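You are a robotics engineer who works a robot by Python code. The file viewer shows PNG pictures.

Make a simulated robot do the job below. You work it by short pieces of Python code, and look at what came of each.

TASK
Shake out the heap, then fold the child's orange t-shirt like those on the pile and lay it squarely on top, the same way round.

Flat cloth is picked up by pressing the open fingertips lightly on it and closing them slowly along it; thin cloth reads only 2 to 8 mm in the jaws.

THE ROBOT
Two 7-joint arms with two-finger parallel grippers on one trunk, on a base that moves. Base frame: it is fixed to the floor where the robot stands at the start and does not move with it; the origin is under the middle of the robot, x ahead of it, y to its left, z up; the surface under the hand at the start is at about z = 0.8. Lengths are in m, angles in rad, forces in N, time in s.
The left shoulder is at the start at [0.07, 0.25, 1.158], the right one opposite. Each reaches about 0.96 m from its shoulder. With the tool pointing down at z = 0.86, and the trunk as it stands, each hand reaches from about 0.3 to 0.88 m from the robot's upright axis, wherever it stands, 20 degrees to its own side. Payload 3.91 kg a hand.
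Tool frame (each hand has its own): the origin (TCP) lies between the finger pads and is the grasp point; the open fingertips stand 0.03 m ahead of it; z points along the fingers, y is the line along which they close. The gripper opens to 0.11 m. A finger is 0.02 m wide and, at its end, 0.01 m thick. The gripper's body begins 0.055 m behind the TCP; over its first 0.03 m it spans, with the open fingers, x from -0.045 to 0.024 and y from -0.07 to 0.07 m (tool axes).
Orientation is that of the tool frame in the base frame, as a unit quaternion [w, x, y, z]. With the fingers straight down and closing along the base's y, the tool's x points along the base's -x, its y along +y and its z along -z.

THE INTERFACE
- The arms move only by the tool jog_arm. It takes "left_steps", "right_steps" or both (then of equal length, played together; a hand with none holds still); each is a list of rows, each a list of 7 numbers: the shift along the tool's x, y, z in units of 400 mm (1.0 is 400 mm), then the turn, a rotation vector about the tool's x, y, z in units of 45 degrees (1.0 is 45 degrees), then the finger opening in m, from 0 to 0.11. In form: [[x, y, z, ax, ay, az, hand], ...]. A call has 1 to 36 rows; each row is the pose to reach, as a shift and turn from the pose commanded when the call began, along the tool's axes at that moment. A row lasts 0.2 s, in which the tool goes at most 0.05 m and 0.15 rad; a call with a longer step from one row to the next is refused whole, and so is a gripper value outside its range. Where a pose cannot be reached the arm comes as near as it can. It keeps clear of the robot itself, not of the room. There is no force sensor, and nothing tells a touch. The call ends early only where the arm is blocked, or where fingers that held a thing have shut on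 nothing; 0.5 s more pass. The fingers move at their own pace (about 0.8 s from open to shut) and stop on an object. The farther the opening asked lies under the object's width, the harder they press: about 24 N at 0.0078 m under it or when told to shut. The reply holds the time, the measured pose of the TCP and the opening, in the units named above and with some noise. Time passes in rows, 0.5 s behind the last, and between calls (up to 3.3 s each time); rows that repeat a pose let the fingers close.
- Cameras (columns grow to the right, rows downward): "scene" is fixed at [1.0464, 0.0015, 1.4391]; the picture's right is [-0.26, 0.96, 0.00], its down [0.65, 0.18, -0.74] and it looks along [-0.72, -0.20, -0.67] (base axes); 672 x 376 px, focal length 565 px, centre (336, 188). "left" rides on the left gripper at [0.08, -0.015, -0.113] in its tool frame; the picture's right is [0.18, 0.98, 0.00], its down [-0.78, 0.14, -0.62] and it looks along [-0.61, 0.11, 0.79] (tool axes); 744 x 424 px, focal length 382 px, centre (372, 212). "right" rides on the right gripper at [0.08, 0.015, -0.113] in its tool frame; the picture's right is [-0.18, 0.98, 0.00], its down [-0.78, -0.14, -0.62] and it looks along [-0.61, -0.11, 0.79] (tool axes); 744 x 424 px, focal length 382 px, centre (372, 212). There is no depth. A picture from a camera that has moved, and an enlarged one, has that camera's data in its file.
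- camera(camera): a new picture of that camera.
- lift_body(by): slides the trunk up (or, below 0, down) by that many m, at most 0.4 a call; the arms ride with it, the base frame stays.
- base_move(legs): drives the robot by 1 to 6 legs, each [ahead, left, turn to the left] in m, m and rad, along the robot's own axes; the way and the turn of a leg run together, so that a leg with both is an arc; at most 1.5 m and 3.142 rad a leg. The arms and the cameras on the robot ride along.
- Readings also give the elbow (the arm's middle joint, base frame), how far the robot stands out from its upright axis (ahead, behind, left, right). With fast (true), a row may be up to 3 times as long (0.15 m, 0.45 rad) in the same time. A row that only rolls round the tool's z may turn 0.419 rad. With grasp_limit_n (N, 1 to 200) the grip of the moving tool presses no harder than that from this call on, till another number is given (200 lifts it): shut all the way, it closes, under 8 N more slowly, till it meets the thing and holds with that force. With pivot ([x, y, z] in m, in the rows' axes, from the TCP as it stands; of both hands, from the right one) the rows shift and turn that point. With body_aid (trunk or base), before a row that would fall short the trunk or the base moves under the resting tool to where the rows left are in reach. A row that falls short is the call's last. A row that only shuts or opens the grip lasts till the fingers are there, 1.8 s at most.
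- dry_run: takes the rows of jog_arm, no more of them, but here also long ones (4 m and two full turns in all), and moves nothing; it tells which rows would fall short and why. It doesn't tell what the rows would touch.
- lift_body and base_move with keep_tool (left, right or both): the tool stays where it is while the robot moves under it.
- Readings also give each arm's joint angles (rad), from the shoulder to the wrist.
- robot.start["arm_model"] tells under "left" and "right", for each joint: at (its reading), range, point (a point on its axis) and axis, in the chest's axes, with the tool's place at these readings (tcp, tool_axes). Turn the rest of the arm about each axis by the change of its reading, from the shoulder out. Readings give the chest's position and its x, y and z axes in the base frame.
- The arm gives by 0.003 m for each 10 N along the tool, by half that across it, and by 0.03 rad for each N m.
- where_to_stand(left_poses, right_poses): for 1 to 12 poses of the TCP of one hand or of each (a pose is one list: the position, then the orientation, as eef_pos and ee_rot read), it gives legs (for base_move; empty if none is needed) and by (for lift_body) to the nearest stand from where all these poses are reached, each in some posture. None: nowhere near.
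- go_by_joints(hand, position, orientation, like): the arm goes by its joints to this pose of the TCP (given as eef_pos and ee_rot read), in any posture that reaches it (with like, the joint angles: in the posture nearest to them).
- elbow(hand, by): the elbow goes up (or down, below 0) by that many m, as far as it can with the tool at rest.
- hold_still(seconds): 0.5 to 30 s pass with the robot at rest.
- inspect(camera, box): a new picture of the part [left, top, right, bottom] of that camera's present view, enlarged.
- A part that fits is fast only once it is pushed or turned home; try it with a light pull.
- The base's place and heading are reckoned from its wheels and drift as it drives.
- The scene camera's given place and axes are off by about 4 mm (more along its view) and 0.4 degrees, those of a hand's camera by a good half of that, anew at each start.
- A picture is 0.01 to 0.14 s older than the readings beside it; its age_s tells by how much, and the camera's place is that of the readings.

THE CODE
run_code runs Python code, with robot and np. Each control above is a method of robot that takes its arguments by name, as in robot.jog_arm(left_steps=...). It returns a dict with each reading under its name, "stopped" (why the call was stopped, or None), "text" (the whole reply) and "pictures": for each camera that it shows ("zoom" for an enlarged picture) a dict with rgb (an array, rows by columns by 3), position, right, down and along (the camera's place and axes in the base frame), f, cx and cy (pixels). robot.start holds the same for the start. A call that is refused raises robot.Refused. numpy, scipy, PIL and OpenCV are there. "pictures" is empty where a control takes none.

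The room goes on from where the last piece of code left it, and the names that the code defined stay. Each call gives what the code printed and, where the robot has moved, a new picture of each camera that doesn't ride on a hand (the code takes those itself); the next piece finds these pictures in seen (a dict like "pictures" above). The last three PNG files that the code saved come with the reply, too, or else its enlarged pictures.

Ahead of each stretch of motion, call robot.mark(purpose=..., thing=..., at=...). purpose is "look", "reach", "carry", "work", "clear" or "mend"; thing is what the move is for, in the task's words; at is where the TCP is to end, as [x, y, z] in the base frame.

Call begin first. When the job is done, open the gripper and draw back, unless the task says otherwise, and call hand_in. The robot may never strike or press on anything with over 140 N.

Request:
begin()

```text
The code runs in /workdir/runs/start0.
time: 0.0
left_eef_pos: [0.6322, 0.0357, 1.121]
left_ee_rot: [0.0, 0.0, 1.0, 0.002]
left_grip_width: 0.11
left_joint angles: [1.836, 0.312, -1.56, 1.393, 1.799, -1.705, 1.096]
left_elbow: [0.4429, 0.354, 1.2601]
right_eef_pos: [0.4196, -0.3959, 1.073]
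right_ee_rot: [0.003, -0.002, 1.0, 0.003]
right_grip_width: 0.11
right_joint angles: [2.253, 1.396, -1.984, 2.192, -1.332, 1.707, -2.356]
right_elbow: [0.143, -0.641, 1.2071]
trunk travel left (down, up): [-0.593, 0.347]
robot x, y, heading: [-0.0006, 0.0026, -0.001]
stands out: [0.69, 0.29, 0.42, 0.72]
chest position: [0.0042, -0.0015, 1.1578]
chest axes: [[1.0, 0.0, -0.0036], [0.0, 1.0, 0.0014], [0.0036, -0.0014, 1.0]]
at 0 s; pictures: scene
```

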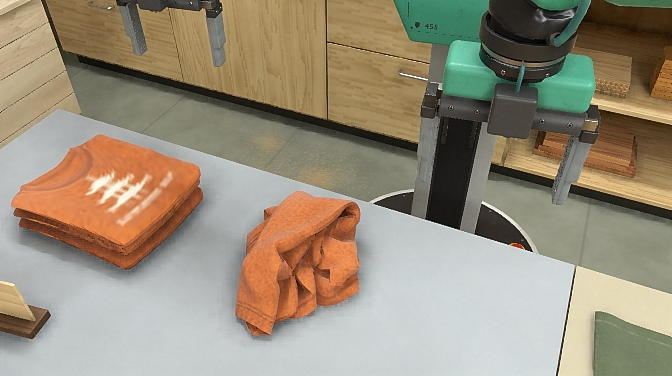

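```python
from PIL import Image
import json
print(robot.start.keys())
print(robot.start['text'] if 'text' in robot.start else '')
print(robot.start['arm_model'])
P={}
for c in ['scene','left','right']:
    r=robot.camera(camera=c)
    P[c]=r['pictures'][c]
    Image.fromarray(P[c]['rgb']).save(f'{c}0.png')
    print({k:v for k,v in P[c].items() if k!='rgb'})
print(r.keys())
```

```text
dict_keys(['stopped', 'text', 'time', 'left_eef_pos', 'left_ee_rot', 'left_grip_width', 'left_joint angles', 'left_elbow', 'right_eef_pos', 'right_ee_rot', 'right_grip_width', 'right_joint angles', 'right_elbow', 'trunk travel left (down, up)', 'robot x, y, heading', 'stands out', 'chest position', 'chest axes', 'pictures', 'arm_model'])
time: 0.0
left_eef_pos: [0.6322, 0.0357, 1.121]
left_ee_rot: [0.0, 0.0, 1.0, 0.002]
left_grip_width: 0.11
left_joint angles: [1.836, 0.312, -1.56, 1.393, 1.799, -1.705, 1.096]
left_elbow: [0.4429, 0.354, 1.2601]
right_eef_pos: [0.4196, -0.3959, 1.073]
right_ee_rot: [0.003, -0.002, 1.0, 0.003]
right_grip_width: 0.11
right_joint angles: [2.253, 1.396, -1.984, 2.192, -1.332, 1.707, -2.356]
right_elbow: [0.143, -0.641, 1.2071]
trunk travel left (down, up): [-0.593, 0.347]
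robot x, y, heading: [-0.0006, 0.0026, -0.001]
stands out: [0.69, 0.29, 0.42, 0.72]
chest position: [0.0042, -0.0015, 1.1578]
chest axes: [[1.0, 0.0, -0.0036], [0.0, 1.0, 0.0014], [0.0036, -0.0014, 1.0]]
{'left': {'at': [1.83556, 0.31241, -1.5605, 1.39277, 1.79926, -1.70431, 1.09642], 'range': [[-1.15192, 2.96706], [-0.40143, 2.56563], [-2.56563, 2.56563], [0.03491, 2.51327], [-2.86234, 2.86234], [-2.00713, 2.00713], [-3.00197, 3.00197]], 'point': [[0.0659, 0.176, 0.0003], [0.0659, 0.2516, 0.0002], [0.176, 0.2886, 0.0304], [0.4388, 0.3557, 0.1028], [0.5092, 0.2607, 0.1235], [0.6228, 0.0388, 0.1577], [0.6232, 0.0388, 0.1027]], 'axis': [[0.0, -1.0, 0.0014], [-0.2651, 0.0014, 0.9642], [-0.9176, -0.3077, -0.2518], [0.2681, -0.0112, -0.9633], [-0.4514, 0.8819, -0.1359], [-0.8897, -0.4565, -0.0073], [-0.0077, -0.0008, 1.0]], 'slides': [False, False, False, False, False, False, False], 'tcp': [0.6243, 0.039, -0.0323], 'tool_axes': [[-1.0, 0.0004, -0.0077], [0.0004, 1.0, 0.0008], [0.0077, 0.0008, -1.0]]}, 'right': {'at': [2.25322, 1.39609, -1.98514, 2.19213, -1.33134, 1.70763, -2.35619], 'range': [[-1.15192, 2.96706], [-0.40143, 2.56563], [-2.56563, 2.56563], [0.03491, 2.51327], [-2.86234, 2.86234], [-2.00713, 2.00713], [-3.00197, 3.00197]], 'point': [[0.0659, -0.1728, 0.0008], [0.0659, -0.2484, 0.0009], [0.082, -0.3665, 0.0143], [0.1387, -0.639, 0.0507], [0.2344, -0.5699, 0.0728], [0.4096, -0.3931, 0.1095], [0.4103, -0.393, 0.0545]], 'axis': [[0.0, -1.0, 0.0014], [0.6334, -0.0011, -0.7738], [0.1346, -0.9846, 0.1115], [-0.273, 0.0714, 0.9594], [0.6962, 0.7029, 0.1458], [-0.7097, 0.7045, -0.0072], [0.0119, 0.0017, -0.9999]], 'slides': [False, False, False, False, False, False, False], 'tcp': [0.4119, -0.3928, -0.0805], 'tool_axes': [[-0.9999, -0.0037, -0.0119], [-0.0037, 1.0, 0.0017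], [0.0119, 0.0017, -0.9999]]}}
{'position': array([1.0464, 0.0015, 1.4391]), 'right': array([-0.2643,  0.9644,  0.    ]), 'down': array([ 0.6455,  0.1769, -0.743 ]), 'along': array([-0.7166, -0.1964, -0.6693]), 'f': 564.9, 'cx': 336.0, 'cy': 188.0, 'age_s': 0.103}
{'position': array([0.5531, 0.021 , 1.2343]), 'right': array([-0.1764,  0.9844,  0.0035]), 'down': array([0.7754, 0.1368, 0.6166]), 'along': array([ 0.6064,  0.1115, -0.7874]), 'f': 382.2, 'cx': 372.0, 'cy': 212.0, 'age_s': 0.034}
{'position': array([ 0.339 , -0.3822,  1.1851]), 'right': array([0.176 , 0.9844, 0.0054]), 'down': array([ 0.7728, -0.1415,  0.6186]), 'along': array([ 0.6098, -0.1047, -0.7856]), 'f': 382.2, 'cx': 372.0, 'cy': 212.0, 'age_s': 0.033}
dict_keys(['stopped', 'text', 'taken', 'pictures'])
at 0 s; pictures: scene0.png, left0.png, right0.png
```

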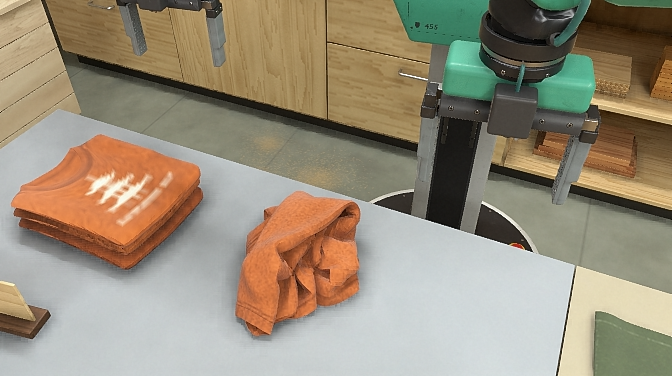

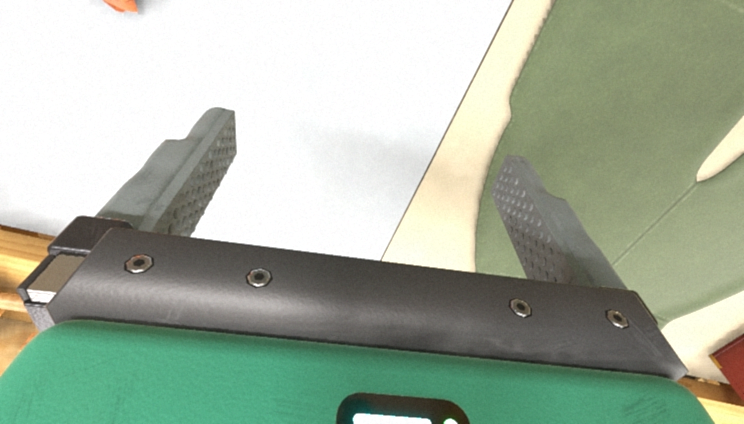

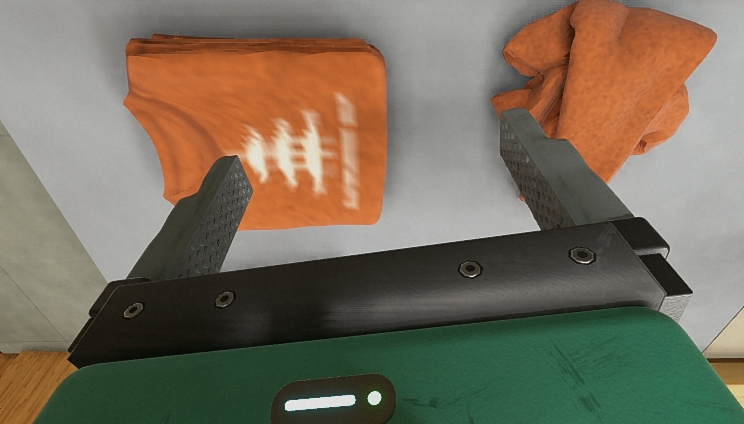

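```python
import cv2
def proj(p,X):
    X=np.asarray(X,float); d=X-p['position']
    z=d@p['along']
    return np.stack([p['cx']+p['f']*(d@p['right'])/z, p['cy']+p['f']*(d@p['down'])/z],-1)
def ray(p,u,v):
    d=p['along']+p['right']*(u-p['cx'])/p['f']+p['down']*(v-p['cy'])/p['f']
    return d/np.linalg.norm(d)
def onz(p,u,v,z=0.8):
    d=ray(p,u,v); t=(z-p['position'][2])/d[2]
    return p['position']+t*d
def tri(*obs):
    A=np.zeros((3,3));b=np.zeros(3)
    for p,u,v in obs:
        d=ray(p,u,v);M=np.eye(3)-np.outer(d,d);A+=M;b+=M@p['position']
    X=np.linalg.solve(A,b)
    return X,[np.round(proj(p,X)-[u,v],1) for p,u,v in obs]
def ortho(p,z=0.8,xr=(0.25,1.05),yr=(-0.8,0.5),s=800,grid=True):
    # image: up=+x, left=+y (as seen from robot)
    H=int((xr[1]-xr[0])*s);W=int((yr[1]-yr[0])*s)
    xs=xr[1]-(np.arange(H)+.5)/s; ys=yr[1]-(np.arange(W)+.5)/s
    X=np.stack([*np.meshgrid(xs,ys,indexing='ij'),np.full((H,W),z)],-1)
    uv=proj(p,X).astype(np.float32)
    dep=(X-p['position'])@p['along']
    uv[dep<0.01]=-100
    im=cv2.remap(p['rgb'],uv[...,0]-.5,uv[...,1]-.5,cv2.INTER_CUBIC).copy()
    if grid:
        ov=im.copy()
        for x in np.arange(np.ceil(xr[0]*10)/10,xr[1],0.1):
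            r=int((xr[1]-x)*s);cv2.line(ov,(0,r),(W,r),(0,0,255),1);cv2.putText(im,f'{x:.1f}',(2,r-2),0,0.4,(0,0,255),1);cv2.putText(ov,f'{x:.1f}',(2,r-2),0,0.4,(0,0,255),1)
        for y in np.arange(np.ceil(yr[0]*10)/10,yr[1],0.1):
            c=int((yr[1]-y)*s);cv2.line(ov,(c,0),(c,H),(0,0,255),1);cv2.putText(im,f'{y:.1f}',(c+2,12),0,0.4,(0,0,255),1);cv2.putText(ov,f'{y:.1f}',(c+2,12),0,0.4,(0,0,255),1)
        im=cv2.addWeighted(im,.7,ov,.3,0)
    return im
def save(im,n): Image.fromarray(im).save(n)
r=robot.inspect(camera='scene',box=[0,120,224,280]); Zp=r['pictures']['zoom']; save(Zp['rgb'],'zp.png'); print({k:v for k,v in Zp.items() if k!='rgb'},Zp['rgb'].shape)
r=robot.inspect(camera='scene',box=[200,180,400,345]); Zh=r['pictures']['zoom']; save(Zh['rgb'],'zh.png')
save(ortho(P['scene']),'o.png')
```

```text
{'position': array([1.0464, 0.0015, 1.4391]), 'right': array([-0.2643,  0.9644,  0.    ]), 'down': array([ 0.6455,  0.1769, -0.743 ]), 'along': array([-0.7166, -0.1964, -0.6693]), 'f': 1327.4, 'cx': 789.6, 'cy': 159.8, 'age_s': 0.103} (376, 672, 3)
at 0 s; pictures: zp.png, zh.png, o.png
```

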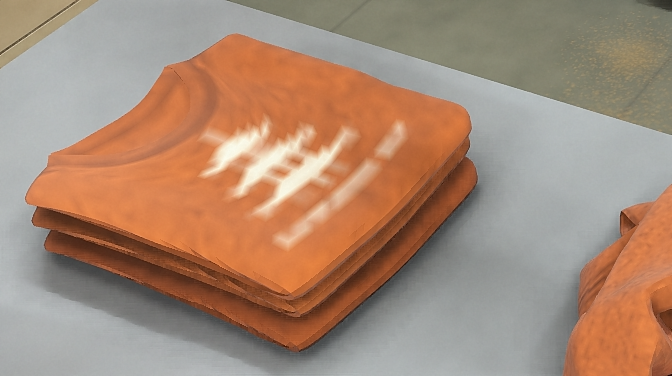

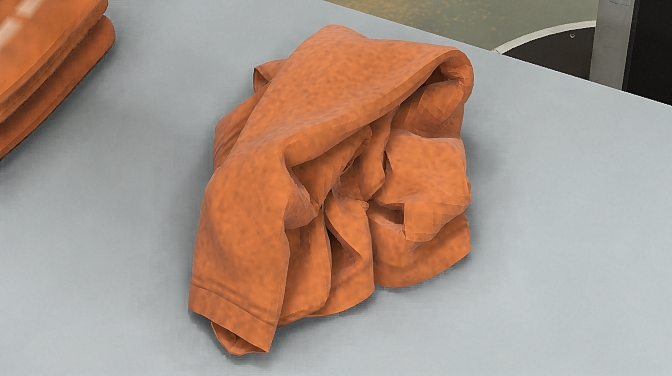

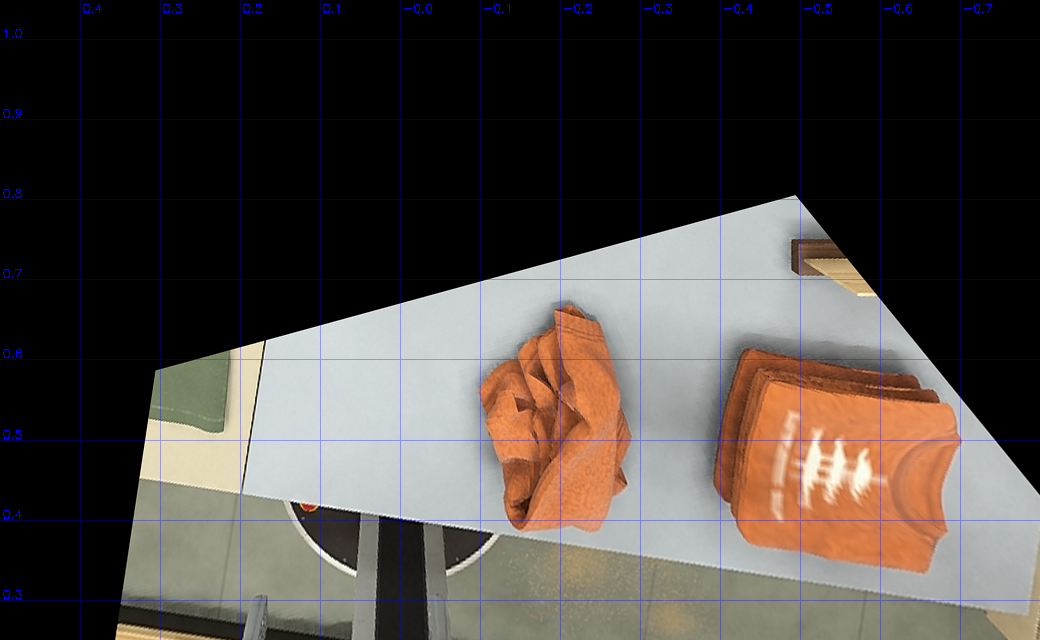

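```python
save(ortho(P['left'],xr=(0.25,1.35),yr=(-0.6,0.8),s=700),'ol.png')
save(ortho(P['right'],xr=(0.2,1.1),yr=(-1.0,0.3),s=800),'or.png')
r=robot.inspect(camera='right',box=[100,10,420,250]); Zr=r['pictures']['zoom']; save(Zr['rgb'],'zr.png'); print({k:v for k,v in Zr.items() if k!='rgb'},Zr['rgb'].shape)
```

```text
{'position': array([ 0.339 , -0.3822,  1.1851]), 'right': array([0.176 , 0.9844, 0.0054]), 'down': array([ 0.7728, -0.1415,  0.6186]), 'along': array([ 0.6098, -0.1047, -0.7856]), 'f': 675.1, 'cx': 569.9, 'cy': 356.9, 'age_s': 0.033} (424, 744, 3)
at 0 s; pictures: ol.png, or.png, zr.png
```

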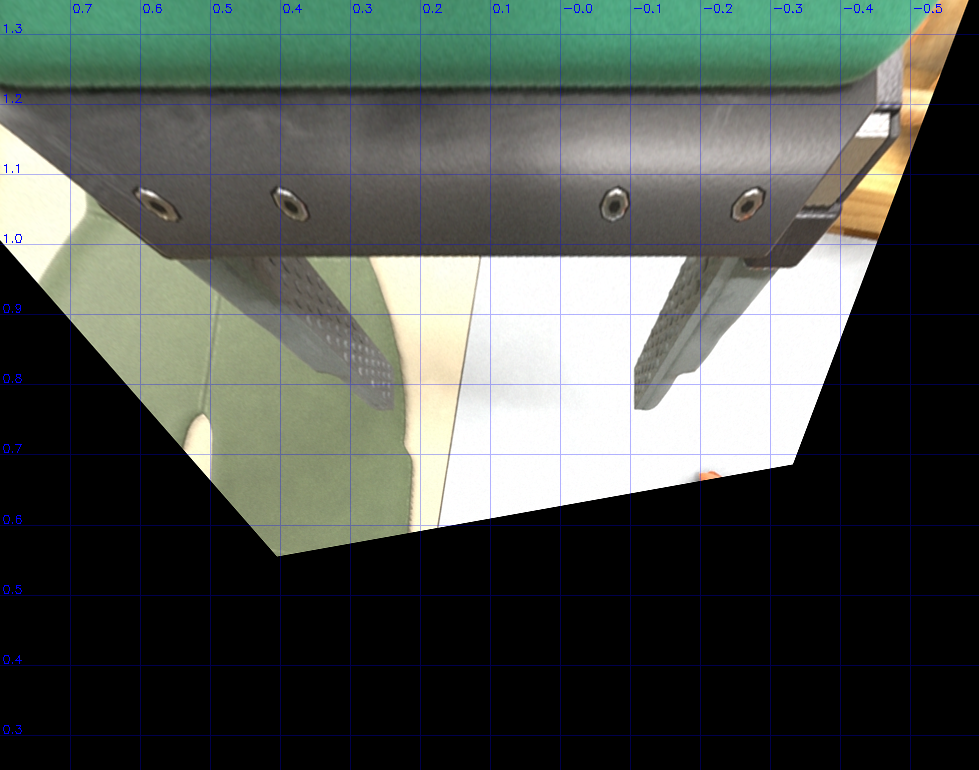

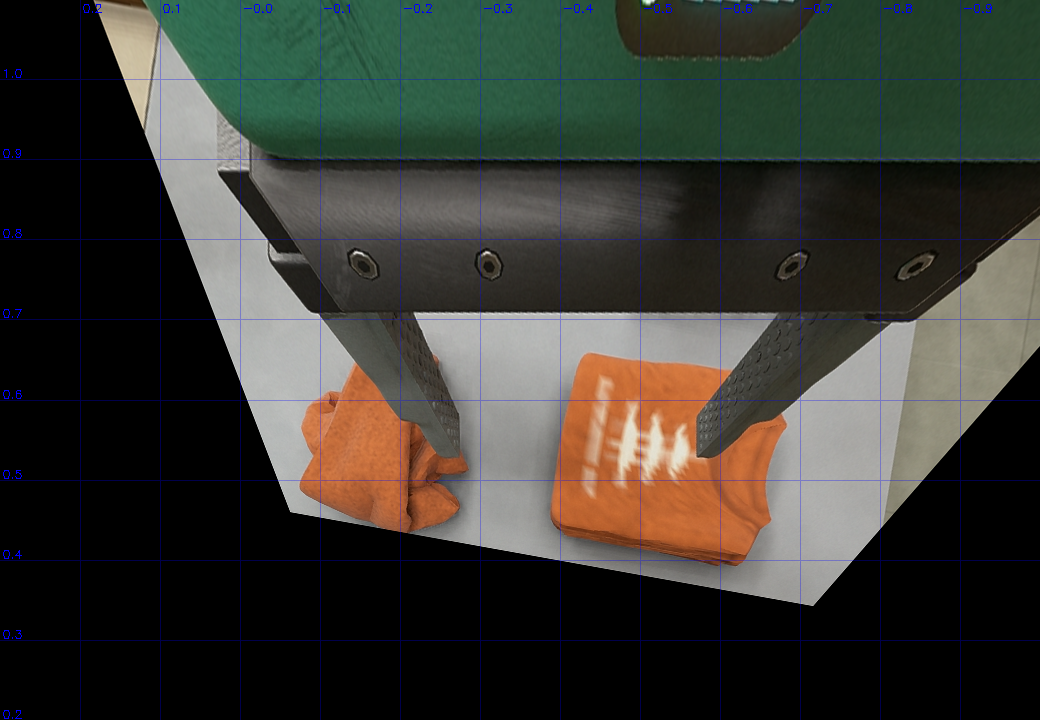

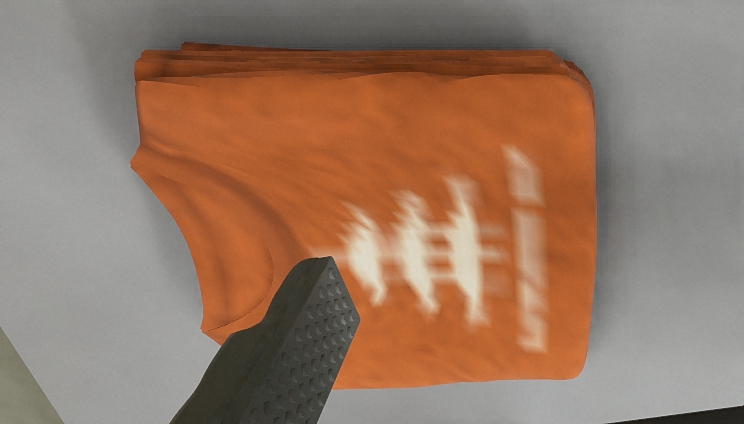

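```python
np.set_printoptions(precision=4,suppress=True)
print('collar near',tri((Zp,165,68),(Zr,131,163)))
print('collar far',tri((Zp,49,155),(Zr,202,330)))
print('shoulder near',tri((Zp,232,35),(Zr,137,82)))
print('fold far',tri((Zp,290,295),(Zr,580,377)))
print('fold near',tri((Zp,466,110),(Zr,588,84)))
print('heap tip',tri((P['scene'],259,336),(P['left'],133,13)))
r=robot.inspect(camera='scene',box=[0,185,112,265]); save(r['pictures']['zoom']['rgb'],'a.png')
r=robot.inspect(camera='scene',box=[90,170,210,280]); save(r['pictures']['zoom']['rgb'],'b.png')
r=robot.inspect(camera='right',box=[110,20,400,90]); save(r['pictures']['zoom']['rgb'],'c.png')
```

```text
collar near (array([ 0.4357, -0.6317,  0.8458]), [array([2.8, 1.3]), array([-3.5,  2.2])])
collar far (array([ 0.5403, -0.6479,  0.8479]), [array([2.6, 1.3]), array([-2.5,  1.8])])
shoulder near (array([ 0.3973, -0.5992,  0.8546]), [array([2. , 0.9]), array([-2.7,  1.7])])
fold far (array([ 0.6134, -0.4232,  0.8541]), [array([0.7, 0.1]), array([-0.4,  0.4])])
fold near (array([ 0.4351, -0.3913,  0.8602]), [array([ 4.2, -0.1]), array([-4.7,  3.9])])
heap tip (array([ 0.6733, -0.2023,  0.8073]), [array([1.2, 0.9]), array([-2.3, -0.6])])
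at 0 s; pictures: a.png, b.png, c.png
```

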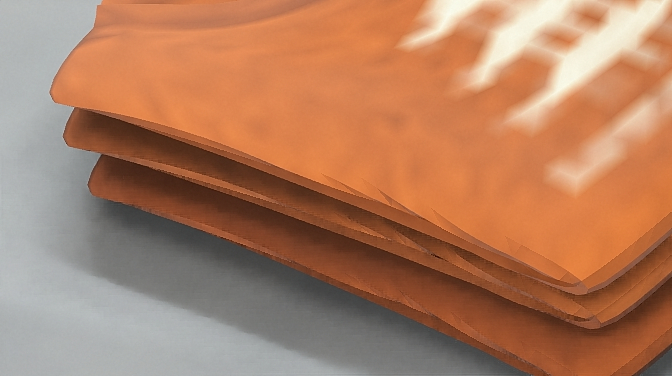

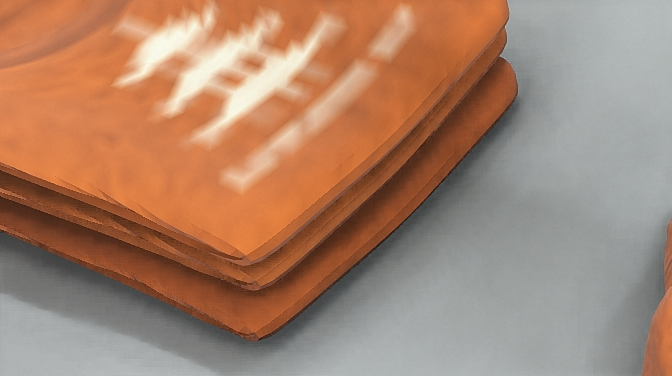

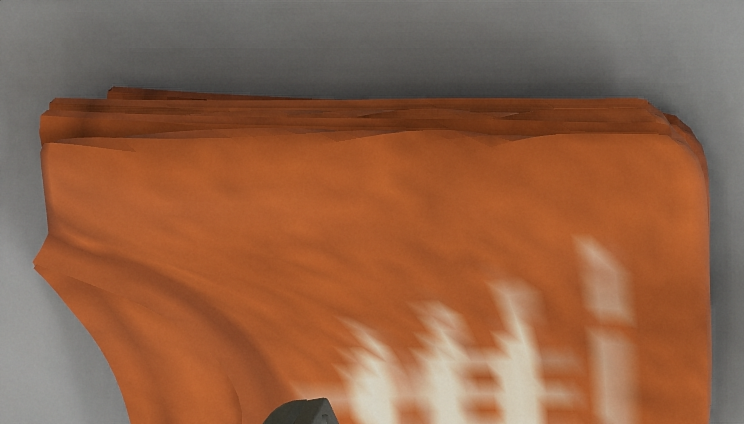

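```python
def hires(cam,box,k=3):
    # mosaic of enlarged pictures -> one big picture dict
    base=robot.camera(camera=cam)['pictures'][cam]
    H,W=base['rgb'].shape[:2]
    l,t,r_,b=box
    w,h=W/k,H/k
    out=np.zeros((int((b-t)*k),int((r_-l)*k),3),np.uint8)
    nx=int(np.ceil((r_-l)/(w-2)));ny=int(np.ceil((b-t)/(h-2)))
    pd=dict(base);pd['f']=base['f']*k;pd['cx']=(base['cx']-l)*k;pd['cy']=(base['cy']-t)*k
    for i in range(nx):
        for j in range(ny):
            x0=min(max(l+i*(w-2)-1,0),W-w);y0=min(max(t+j*(h-2)-1,0),H-h)
            z=robot.inspect(camera=cam,box=[x0,y0,x0+w,y0+h])['pictures']['zoom']
            s=pd['f']/z['f']
            M=np.array([[s,0,pd['cx']-s*z['cx']+.5*(s-1)],[0,s,pd['cy']-s*z['cy']+.5*(s-1)]])
            wi=cv2.warpAffine(z['rgb'],M,out.shape[1::-1],borderMode=cv2.BORDER_REPLICATE)
            m=cv2.warpAffine(np.ones(z['rgb'].shape[:2],np.uint8),M,out.shape[1::-1],flags=cv2.INTER_NEAREST)>0
            out[m]=wi[m]
    pd['rgb']=out
    return pd
Hs=hires('scene',[215,180,385,345],6); save(Hs['rgb'],'a.png')
Hr=hires('right',[480,0,730,210],4); save(Hr['rgb'],'b.png')
```

```text
at 0 s; pictures: a.png, b.png
```

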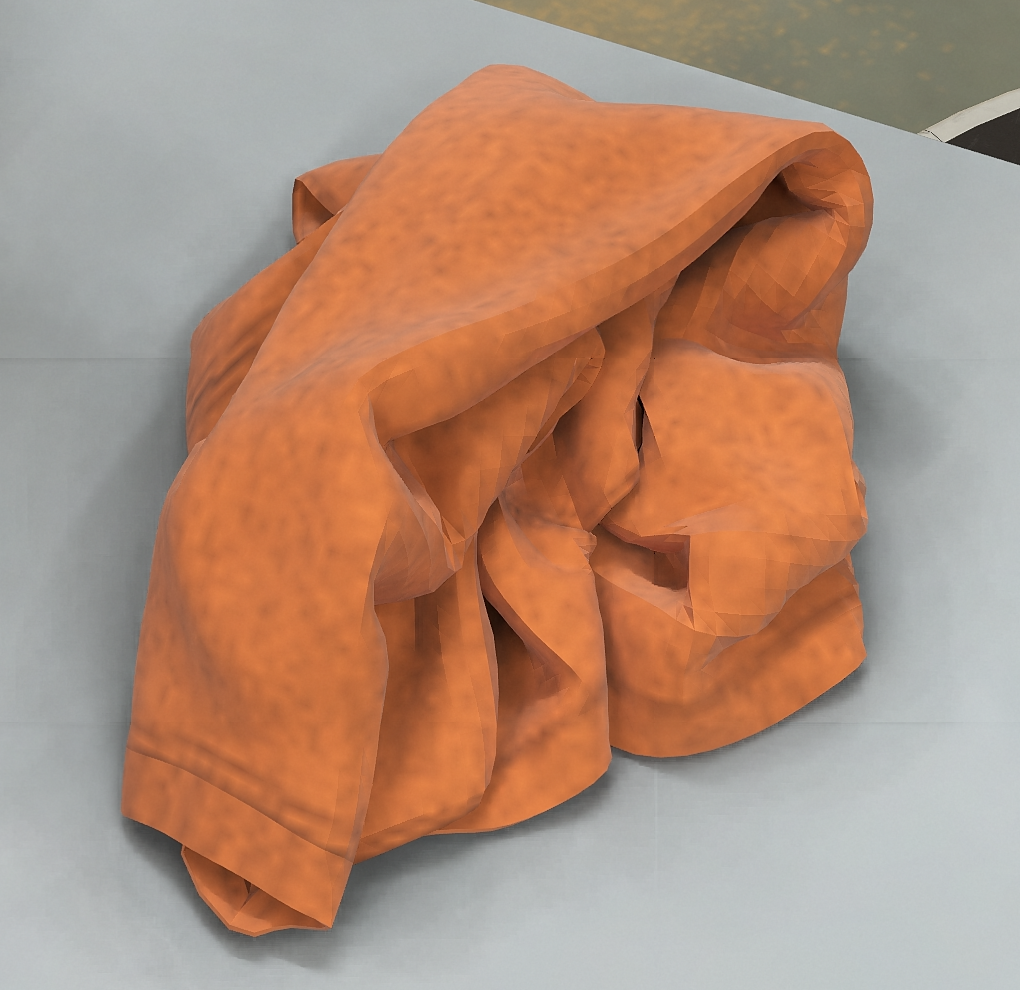

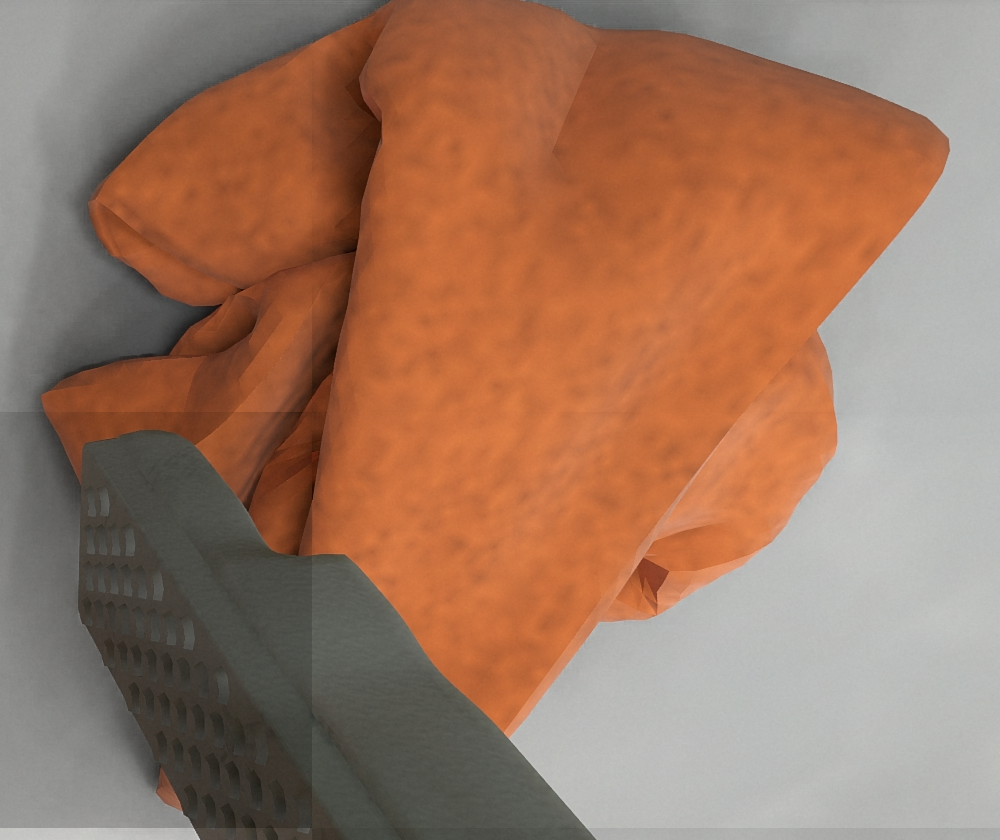

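```python
from scipy.spatial.transform import Rotation as Rot, Slerp
from scipy.interpolate import PchipInterpolator
def q2R(q): return Rot.from_quat([q[1],q[2],q[3],q[0]])
def R2q(R): q=R.as_quat(); return [float(q[3]),float(q[0]),float(q[1]),float(q[2])]
def unit(v): v=np.asarray(v,float); return v/np.linalg.norm(v)
def Rzy(z,y):
    z=unit(z);y=np.asarray(y,float);y=unit(y-z*(y@z));return Rot.from_matrix(np.c_[np.cross(y,z),y,z])
def Rzx(z,x):
    z=unit(z);x=np.asarray(x,float);x=unit(x-z*(x@z));return Rot.from_matrix(np.c_[x,np.cross(z,x),z])
def Rd(yaw=0,pitch=0,roll=0):
    # fingers down; yaw about base z; pitch>0 swings the fingers forward (away from the camera side); roll>0 swings them to the left
    return Rot.from_euler('z',yaw,degrees=True)*Rot.from_euler('y',-pitch,degrees=True)*Rot.from_euler('x',roll,degrees=True)*q2R([0,0,1,0])
CMD={};LAST={}
def sync(r,hands=('left','right')):
    for h in hands:
        g=CMD[h][2] if h in CMD else 0.11
        CMD[h]=[np.array(r[h+'_eef_pos'],float),q2R(r[h+'_ee_rot']),g]
sync(robot.start);LAST=robot.start
def show(r):
    print('t',r.get('time'),'stopped',r['stopped'])
    for h in ('left','right'):
        R=q2R(r[h+'_ee_rot'])
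        print(h,np.array(r[h+'_eef_pos']),'err',np.round((np.array(r[h+'_eef_pos'])-CMD[h][0])*1000,1),'rot err %.3f'%(R*CMD[h][1].inv()).magnitude(),'grip',r[h+'_grip_width'],'q',r[h+'_joint angles'],'elb',r[h+'_elbow'])
def plan(keys,v=0.04,w=0.12,smooth=True,start=None):
    """keys: list of dicts left/right:(p,R,g) (None keeps), n rows optional. returns dict hand-> list of (p,R,g)"""
    st=start or CMD
    hands=[h for h in ('left','right') if any(h in k for k in keys)]
    K={h:[list(st[h])] for h in hands};T=[0]
    for k in keys:
        n=1
        for h in hands:
            prev=K[h][-1];t=list(k.get(h,(None,None,None)))+[None]*3
            cur=[np.array(t[0],float) if t[0] is not None else prev[0],t[1] if t[1] is not None else prev[1],t[2] if t[2] is not None else prev[2]]
            K[h].append(cur)
            n=max(n,np.linalg.norm(cur[0]-prev[0])/k.get('v',v),(cur[1]*prev[1].inv()).magnitude()/k.get('w',w))
        T.append(T[-1]+k.get('n',int(np.ceil(n-1e-6))))
    ts=np.arange(1,T[-1]+1);out={}
    for h in hands:
        Pp=np.array([c[0] for c in K[h]])
        if smooth and len(T)>2: pp=PchipInterpolator(T,Pp)(ts)
        else: pp=np.stack([np.interp(ts,T,Pp[:,i]) for i in range(3)],1)
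        RR=Slerp(T,Rot.concatenate([c[1] for c in K[h]]))(ts)
        gg=np.interp(ts,T,[c[2] for c in K[h]])
        out[h]=[(pp[i],RR[i],float(gg[i])) for i in range(len(ts))]
    return out
def rows(h,seq):
    p0,R0,_=CMD[h]
    return [[*map(float,R0.inv().apply(p-p0)/0.4),*map(float,(R0.inv()*R).as_rotvec()/(np.pi/4)),float(np.clip(g,0,0.11))] for p,R,g in seq]
def steps(tr):
    o={}
    for h,s in tr.items():
        s=[CMD[h]]+list(s)
        o[h]=(len(s)-1,round(max(np.linalg.norm(b[0]-a[0]) for a,b in zip(s,s[1:])),3),round(max((b[1]*a[1].inv()).magnitude() for a,b in zip(s,s[1:])),3))
    return o
def dry(tr):
    n=len(next(iter(tr.values())));idx=np.unique(np.linspace(0,n-1,min(n,36)).round().astype(int))
    r=robot.dry_run(**{h+'_steps':rows(h,[s[i] for i in idx]) for h,s in tr.items()})
    print(steps(tr),r['text']);return r
def run(tr,quiet=False,**kw):
    global LAST
    n=len(next(iter(tr.values())))
    for i in range(0,n,36):
        r=robot.jog_arm(**{h+'_steps':rows(h,s[i:i+36]) for h,s in tr.items()},**kw)
        LAST=r
        for h,s in tr.items(): CMD[h]=list(s[i:i+36][-1])
        if r['stopped']:
            show(r);print(r['text']);sync(r,tr.keys());raise RuntimeError('stopped: '+str(r['stopped']))
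    if not quiet: show(r)
    return r
def cam(c,name=None):
    p=robot.camera(camera=c)['pictures'][c]
    if name: save(p['rgb'],name)
    return p
def mark(purpose,thing,at): robot.mark(purpose=purpose,thing=thing,at=[float(x) for x in at])
for uv in [(125,812),(333,928),(240,935)]: print(onz(Hs,*uv,0.81),onz(Hs,*uv,0.83))
tr=plan([dict(left=([0.61,-0.19,1.02],Rd(0),0.10))])
dry(tr)
mark('reach',"the heap (child's orange t-shirt)",[0.645,-0.21,0.835])
r=run(tr);print(r['text']);print(r['pictures'].keys())
L1=cam('left','a.png')
```

```text
[ 0.6523 -0.2447  0.81  ] [ 0.6648 -0.2369  0.83  ]
[ 0.6682 -0.1899  0.81  ] [ 0.6802 -0.1838  0.83  ]
[ 0.6751 -0.2085  0.81  ] [ 0.6869 -0.2019  0.83  ]
{'left': (7, np.float64(0.035), 0.001)} every row is in reach
t 2.6 stopped None
left [ 0.6087 -0.1896  1.0211] err [-1.3  0.4  1.1] rot err 0.004 grip 0.1 q [1.709, -0.195, -1.623, 1.019, 1.723, -1.569, 1.211] elb [0.4551, 0.1533, 1.2091]
right [ 0.4194 -0.3957  1.0731] err [-0.2  0.2  0.1] rot err 0.002 grip 0.11 q [2.255, 1.393, -1.983, 2.192, -1.326, 1.71, -2.353] elb [0.1441, -0.64, 1.207]
time: 2.6
left_eef_pos: [0.6087, -0.1896, 1.0211]
left_ee_rot: [0.002, 0.0, 1.0, -0.001]
left_grip_width: 0.1
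left_joint angles: [1.709, -0.195, -1.623, 1.019, 1.723, -1.569, 1.211]
left_elbow: [0.4551, 0.1533, 1.2091]
right_eef_pos: [0.4194, -0.3957, 1.0731]
right_ee_rot: [0.002, -0.002, 1.0, 0.003]
right_grip_width: 0.11
right_joint angles: [2.255, 1.393, -1.983, 2.192, -1.326, 1.71, -2.353]
right_elbow: [0.1441, -0.64, 1.207]
left joints allow a turn about the tool's z of: [4.189, -1.745]
trunk travel left (down, up): [-0.593, 0.347]
robot x, y, heading: [-0.0006, 0.0026, -0.001]
stands out: [0.66, 0.29, 0.32, 0.72]
chest position: [0.0042, -0.0027, 1.1568]
chest axes: [[1.0, 0.0, -0.0035], [0.0, 1.0, 0.0023], [0.0035, -0.0023, 1.0]]
dict_keys([])
at 3 s; pictures: scene, a.png
```

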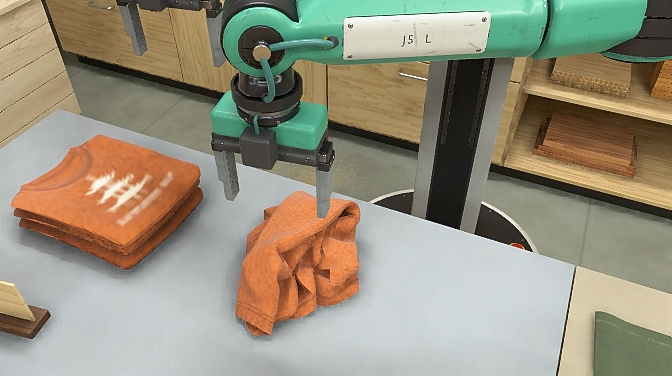

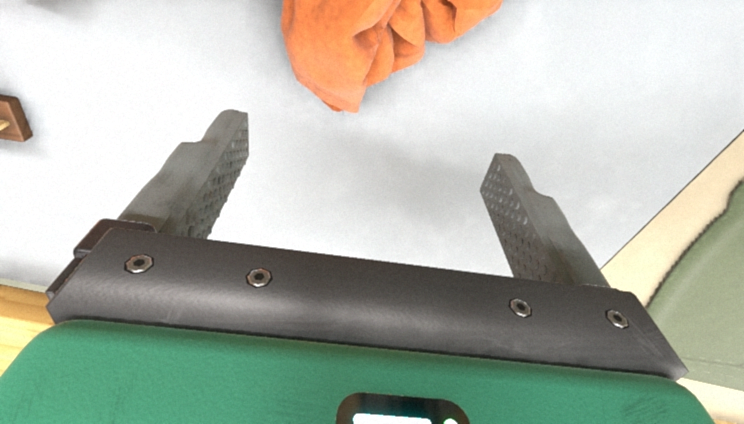

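```python
H1=hires('left',[260,0,510,130],4); save(H1['rgb'],'a.png')
o1=ortho(L1,xr=(0.5,1.2),yr=(-0.7,0.4),s=900);save(o1,'b.png')
```

```text
at 3 s; pictures: a.png, b.png
```

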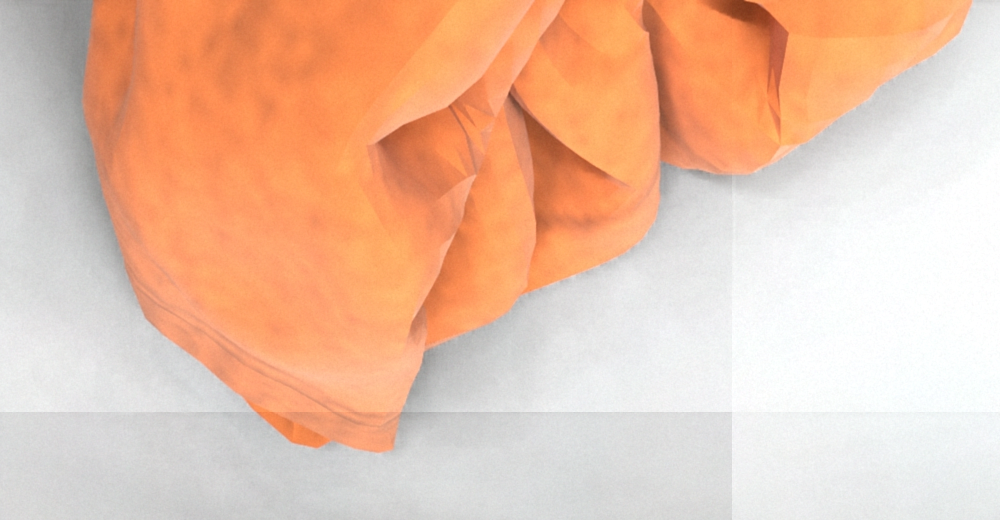

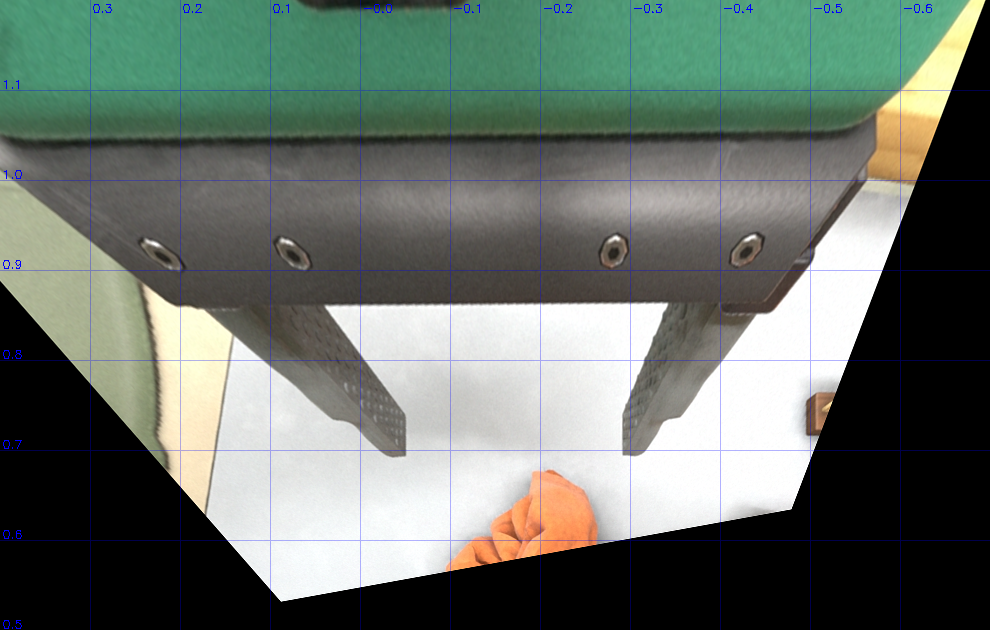

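```python
print(tri((Hs,333,928),(H1,391,451)))
print(tri((Hs,123,813),(H1,146,318)))
print(tri((Hs,255,935),(H1,316,447)))
print(tri((Hs,385,443),(H1,370,146)))
print(tri((Hs,610,765),(H1,657,220)))
# table seam: line-line
S1=cam('scene')
def darkline(p,rows_,c0,c1):
    g=p['rgb'].astype(float).sum(2);o=[]
    for v,(a,b) in zip(rows_,zip(c0,c1)):
        s=g[v,int(a):int(b)];i=np.argmin(s);w=np.maximum(min(s[0],s[-1])-s,0);w[np.abs(np.arange(len(s))-i)>2]=0
        o.append((int(a)+(w*np.arange(len(s))).sum()/w.sum()+.5,v+.5))
    return o
vs=np.arange(275,370,10);cc=575+(vs-266)*(560-575)/110
a=darkline(P['scene'],vs,cc-6,cc+6)
vs=np.arange(10,250,20);cc=512+(vs)*(382-512)/260
b=darkline(P['left'],vs,cc-7,cc+7)
vs=np.arange(140,250,10);cc=743+(vs-130)*(603-743)/132
c=darkline(L1,vs,cc-7,cc+7)
for z in (0.78,0.79,0.8,0.81,0.82):
    o=[]
    for p,pts in ((P['scene'],a),(P['left'],b),(L1,c)):
        X=np.array([onz(p,*uv,z) for uv in pts]);k=np.polyfit(X[:,0],X[:,1],1);o+= [k[0],np.polyval(k,0.62)]
    print(z,np.array(o))
```

```text
(array([ 0.6699, -0.1907,  0.8122]), [array([-7.2, -0.2]), array([ 6.7, -1.1])])
(array([ 0.6516, -0.247 ,  0.8081]), [array([-5.1, -0.8]), array([ 5.3, -0.7])])
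(array([ 0.6736, -0.2074,  0.8084]), [array([-6.7, -0.5]), array([ 6.3, -1. ])])
(array([ 0.5913, -0.2032,  0.8787]), [array([-11.6,  -0.2]), array([15.9, -2.8])])
(array([ 0.6122, -0.1455,  0.81  ]), [array([-4.3,  0.6]), array([ 4.7, -1. ])])
0.78 [-0.1552  0.1723 -0.1577  0.1783 -0.1548  0.1966]
0.79 [-0.1552  0.1707 -0.1577  0.1746 -0.1548  0.1849]
0.8 [-0.1552  0.1691 -0.1577  0.1709 -0.1548  0.1732]
0.81 [-0.1552  0.1676 -0.1577  0.1673 -0.1548  0.1615]
0.82 [-0.1552  0.166  -0.1577  0.1636 -0.1548  0.1498]
at 3 s; pictures: none, as the robot has not moved
```

```python
ZT=0.803
g=[0.648,-0.215,0.846]
tr=plan([dict(left=([0.648,-0.215,0.92],Rd(-18),0.09)),dict(left=(g,Rd(-18),0.09),v=0.03)])
dry(tr)
run(tr)
tr=plan([dict(left=(None,None,0.0),n=5)])
run(tr)
cam('left','a.png');
tr=plan([dict(left=([0.63,-0.2,1.05],Rd(-18,10),0)),dict(left=([0.62,-0.14,1.45],Rd(-35,70),0))])
dry(tr)
```

```text
{'left': (6, np.float64(0.042), 0.105)} every row is in reach
t 4.3 stopped None
left [ 0.6474 -0.2144  0.8465] err [-0.6  0.6  0.5] rot err 0.003 grip 0.09 q [1.433, -0.374, -1.735, 0.623, 1.583, -1.396, 0.693] elb [0.4309, 0.0857, 1.102]
right [ 0.4195 -0.396   1.073 ] err [-0.1 -0.1  0. ] rot err 0.002 grip 0.11 q [2.257, 1.391, -1.981, 2.19, -1.325, 1.712, -2.353] elb [0.1439, -0.64, 1.2062]
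t 6.8 stopped None
left [ 0.6468 -0.2144  0.8466] err [-1.2  0.6  0.6] rot err 0.004 grip 0.0045 q [1.431, -0.375, -1.73, 0.62, 1.585, -1.4, 0.689] elb [0.4311, 0.0851, 1.102]
right [ 0.4195 -0.3959  1.073 ] err [-0.1  0.   0. ] rot err 0.002 grip 0.11 q [2.257, 1.391, -1.981, 2.19, -1.325, 1.712, -2.353] elb [0.1439, -0.64, 1.2062]
{'left': (17, np.float64(0.038), 0.099)} every row is in reach
at 7 s; pictures: scene, a.png
```

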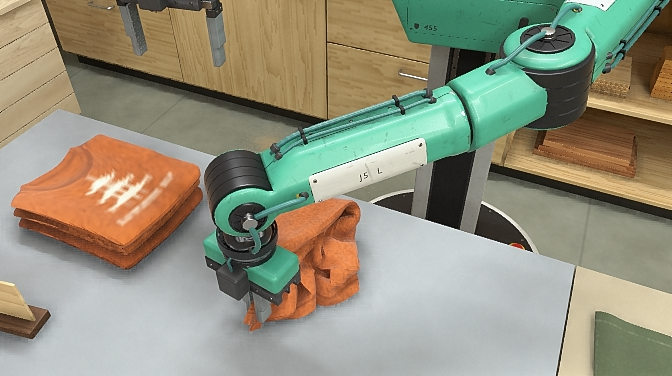

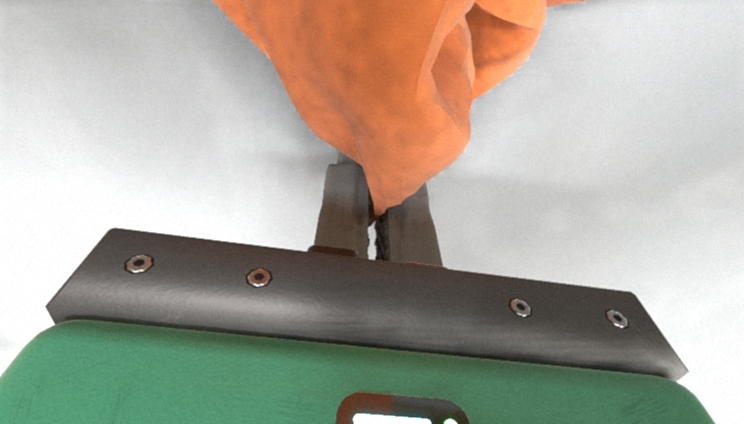

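```python
mark('work',"shake out the heap: lift the t-shirt till it hangs",[0.62,-0.14,1.45])
run(tr)
cam('right','a.png');cam('left','b.png');
```

```text
t 10.9 stopped None
left [ 0.6184 -0.1383  1.4512] err [-1.6  1.7  1.2] rot err 0.002 grip 0.0043 q [2.161, 0.185, -1.368, 1.436, 1.243, -1.047, 0.897] elb [0.3971, 0.3041, 1.383]
right [ 0.4194 -0.3957  1.0732] err [-0.2  0.2  0.2] rot err 0.002 grip 0.11 q [2.251, 1.395, -1.986, 2.19, -1.33, 1.707, -2.356] elb [0.144, -0.6409, 1.2081]
at 12 s; pictures: scene, a.png, b.png
```

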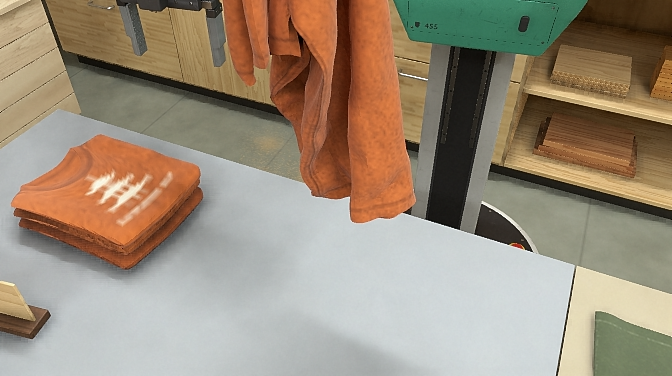

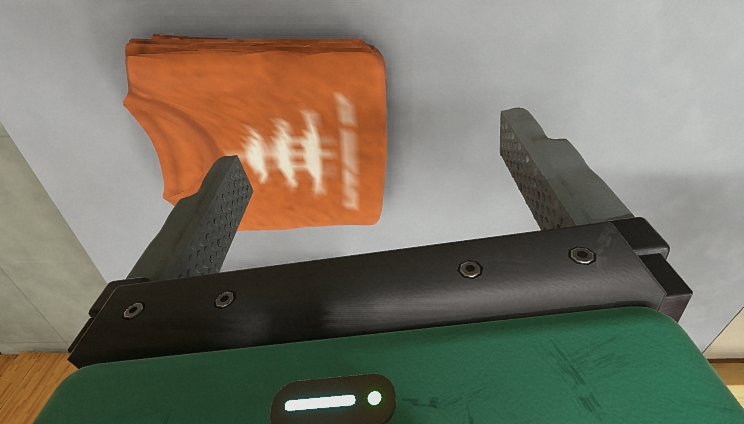

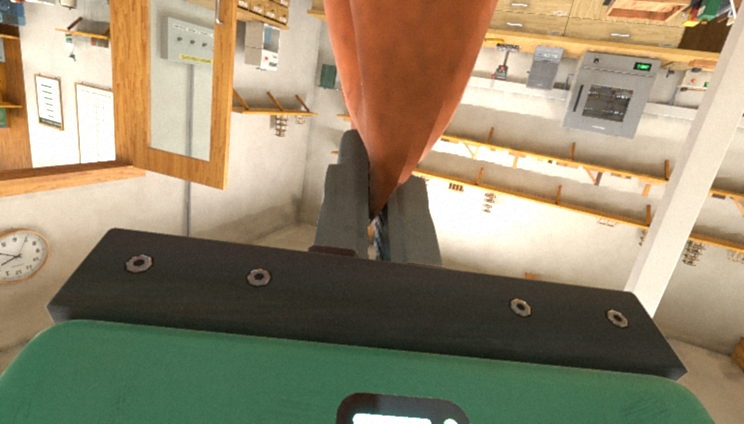

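```python
H2=hires('scene',[205,0,435,235],4.5); save(H2['rgb'],'a.png')
def onx(p,u,v,x):
    d=ray(p,u,v);return p['position']+d*(x-p['position'][0])/d[0]
for uv in [(357,222),(413,200),(313,195),(250,85),(280,55)]: print(uv,onx(seen['scene'],*uv,0.64))
```

```text
(357, 222) [ 0.64   -0.0871  1.0171]
(413, 200) [ 0.64   -0.0322  1.0623]
(313, 195) [ 0.64   -0.1345  1.044 ]
(250, 85) [ 0.64   -0.1907  1.1659]
(280, 55) [ 0.64   -0.1595  1.2006]
at 13 s; pictures: a.png
```

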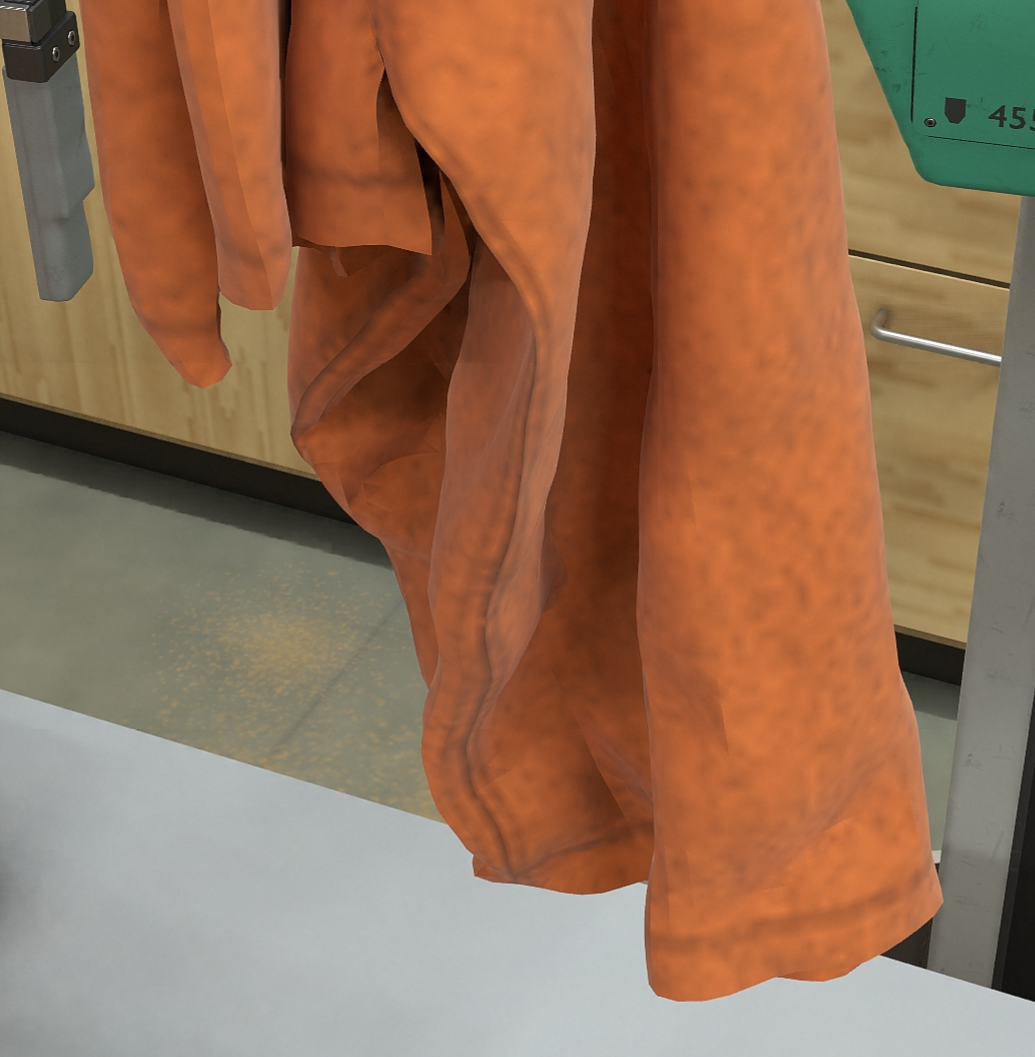

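```python
tr=plan([dict(right=([0.52,-0.52,1.15],Rd(73,72),0.07))],w=0.135)
r=dry(tr)
if 'every row' in r['text']:
    mark('reach',"t-shirt's free corner",[0.63,-0.19,1.18])
    run(tr)
    R2=cam('right','a.png')
```

```text
{'right': (13, np.float64(0.014), 0.132)} right hand would fall short: row 5, 6, 7, 8, 9, 10, 11, 12, 13 (row 5: joint 1, 3, 7 at its end (1 is at the shoulder); short by 0.006 m and 0.052 rad; another posture of the arm reaches the last pose; with body_aid the robot looks for a place from which the rows are in reach)
at 13 s; pictures: scene
```

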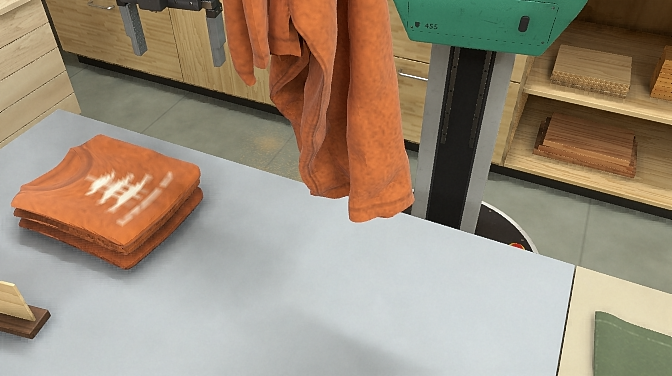

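```python
AM=robot.start['arm_model']
from scipy.optimize import least_squares
def chest(r=None):
    r=r or LAST
    return np.array(r['chest position']),np.array(r['chest axes']).T
def fk(h,q,r=None,pts=False):
    m=AM[h];R=np.eye(3);t=np.zeros(3);PP=[]
    for i in range(7):
        a=unit(m['axis'][i]);p=np.array(m['point'][i]);PP.append(R@p+t)
        Ri=Rot.from_rotvec(a*(q[i]-m['at'][i])).as_matrix()
        t=t+R@(p-Ri@p);R=R@Ri
    c,C=chest(r)
    p=c+C@(R@np.array(m['tcp'])+t);Rt=Rot.from_matrix(C@R@np.array(m['tool_axes']).T)
    if pts: return p,Rt,np.array([c+C@x for x in PP])
    return p,Rt
def ik(h,p,R,q0,wq=0.02,r=None):
    lo,hi=np.array(AM[h]['range']).T
    def f(q):
        a,b=fk(h,q,r);return np.r_[(a-p)*10,(b*R.inv()).as_rotvec()*2,wq*(q-q0)]
    s=least_squares(f,np.clip(q0,lo+.06,hi-.06),bounds=(lo+.05,hi-.05))
    a,b=fk(h,s.x,r);return s.x,np.linalg.norm(a-p),(b*R.inv()).magnitude()
for h in ('left','right'): 
    a,b=fk(h,LAST[h+'_joint angles']);print(a,R2q(b),LAST[h+'_eef_pos'],LAST[h+'_ee_rot'])
qr=np.array(LAST['right_joint angles'])
for R in (Rd(73,72),Rd(73,100)*Rot.from_euler('z',180,degrees=True),Rd(60,90)*Rot.from_euler('z',90,degrees=True),Rd(60,90)*Rot.from_euler('z',-90,degrees=True)):
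  for q0 in (qr,np.array([1.8,1.0,-1.7,1.7,1.7,-0.8,0])):
    q,e,e2=ik('right',np.array([0.52,-0.52,1.15]),R,q0);print(np.round(q,2),round(e,4),round(e2,3),fk('right',q,pts=True)[2][3])
```

```text
[ 0.6134 -0.1361  1.4541] [0.5479719389520082, 0.24636201663935714, 0.7804163181091428, -0.17315565629668214] [0.6184, -0.1383, 1.4512] [0.547, 0.247, 0.781, -0.173]
[ 0.4154 -0.3945  1.0753] [0.0026963786683509173, -0.0011938164501241481, 0.9999932786098386, 0.0021787793614918014] [0.4194, -0.3957, 1.0732] [0.002, -0.002, 1.0, 0.003]
[-0.27  2.14 -0.29  1.48 -2.73 -1.41 -1.99] 0.0001 0.001 [ 0.144  -0.5894  1.3581]
[ 1.77  1.54 -1.65  1.47  2.79 -1.39 -1.38] 0.0 0.0 [ 0.1019 -0.6493  1.1637]
[ 2.03  1.54 -2.15  1.46  0.23  1.38 -1.73] 0.0 0.0 [ 0.1008 -0.6494  1.1619]
[ 0.2   1.17  0.17  1.46  2.81 -1.4   1.86] 0.0001 0.0 [ 0.1195 -0.6191  1.0111]
[ 2.67  1.75 -2.52  1.63 -0.25  1.09 -2.95] 0.0023 0.016 [ 0.0567 -0.6458  1.098 ]
[ 2.72  1.79 -2.52  1.65  2.81 -1.09  0.25] 0.006 0.038 [ 0.0531 -0.643   1.0825]
[ 0.21  1.81 -0.41  1.59 -2.81 -1.14 -2.95] 0.0316 0.406 [ 0.0697 -0.6411  1.2458]
[ 1.63  1.65 -1.65  1.62  0.    1.09 -0.02] 0.0 0.0 [ 0.056  -0.6504  1.1564]
at 13 s; pictures: none, as the robot has not moved
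```

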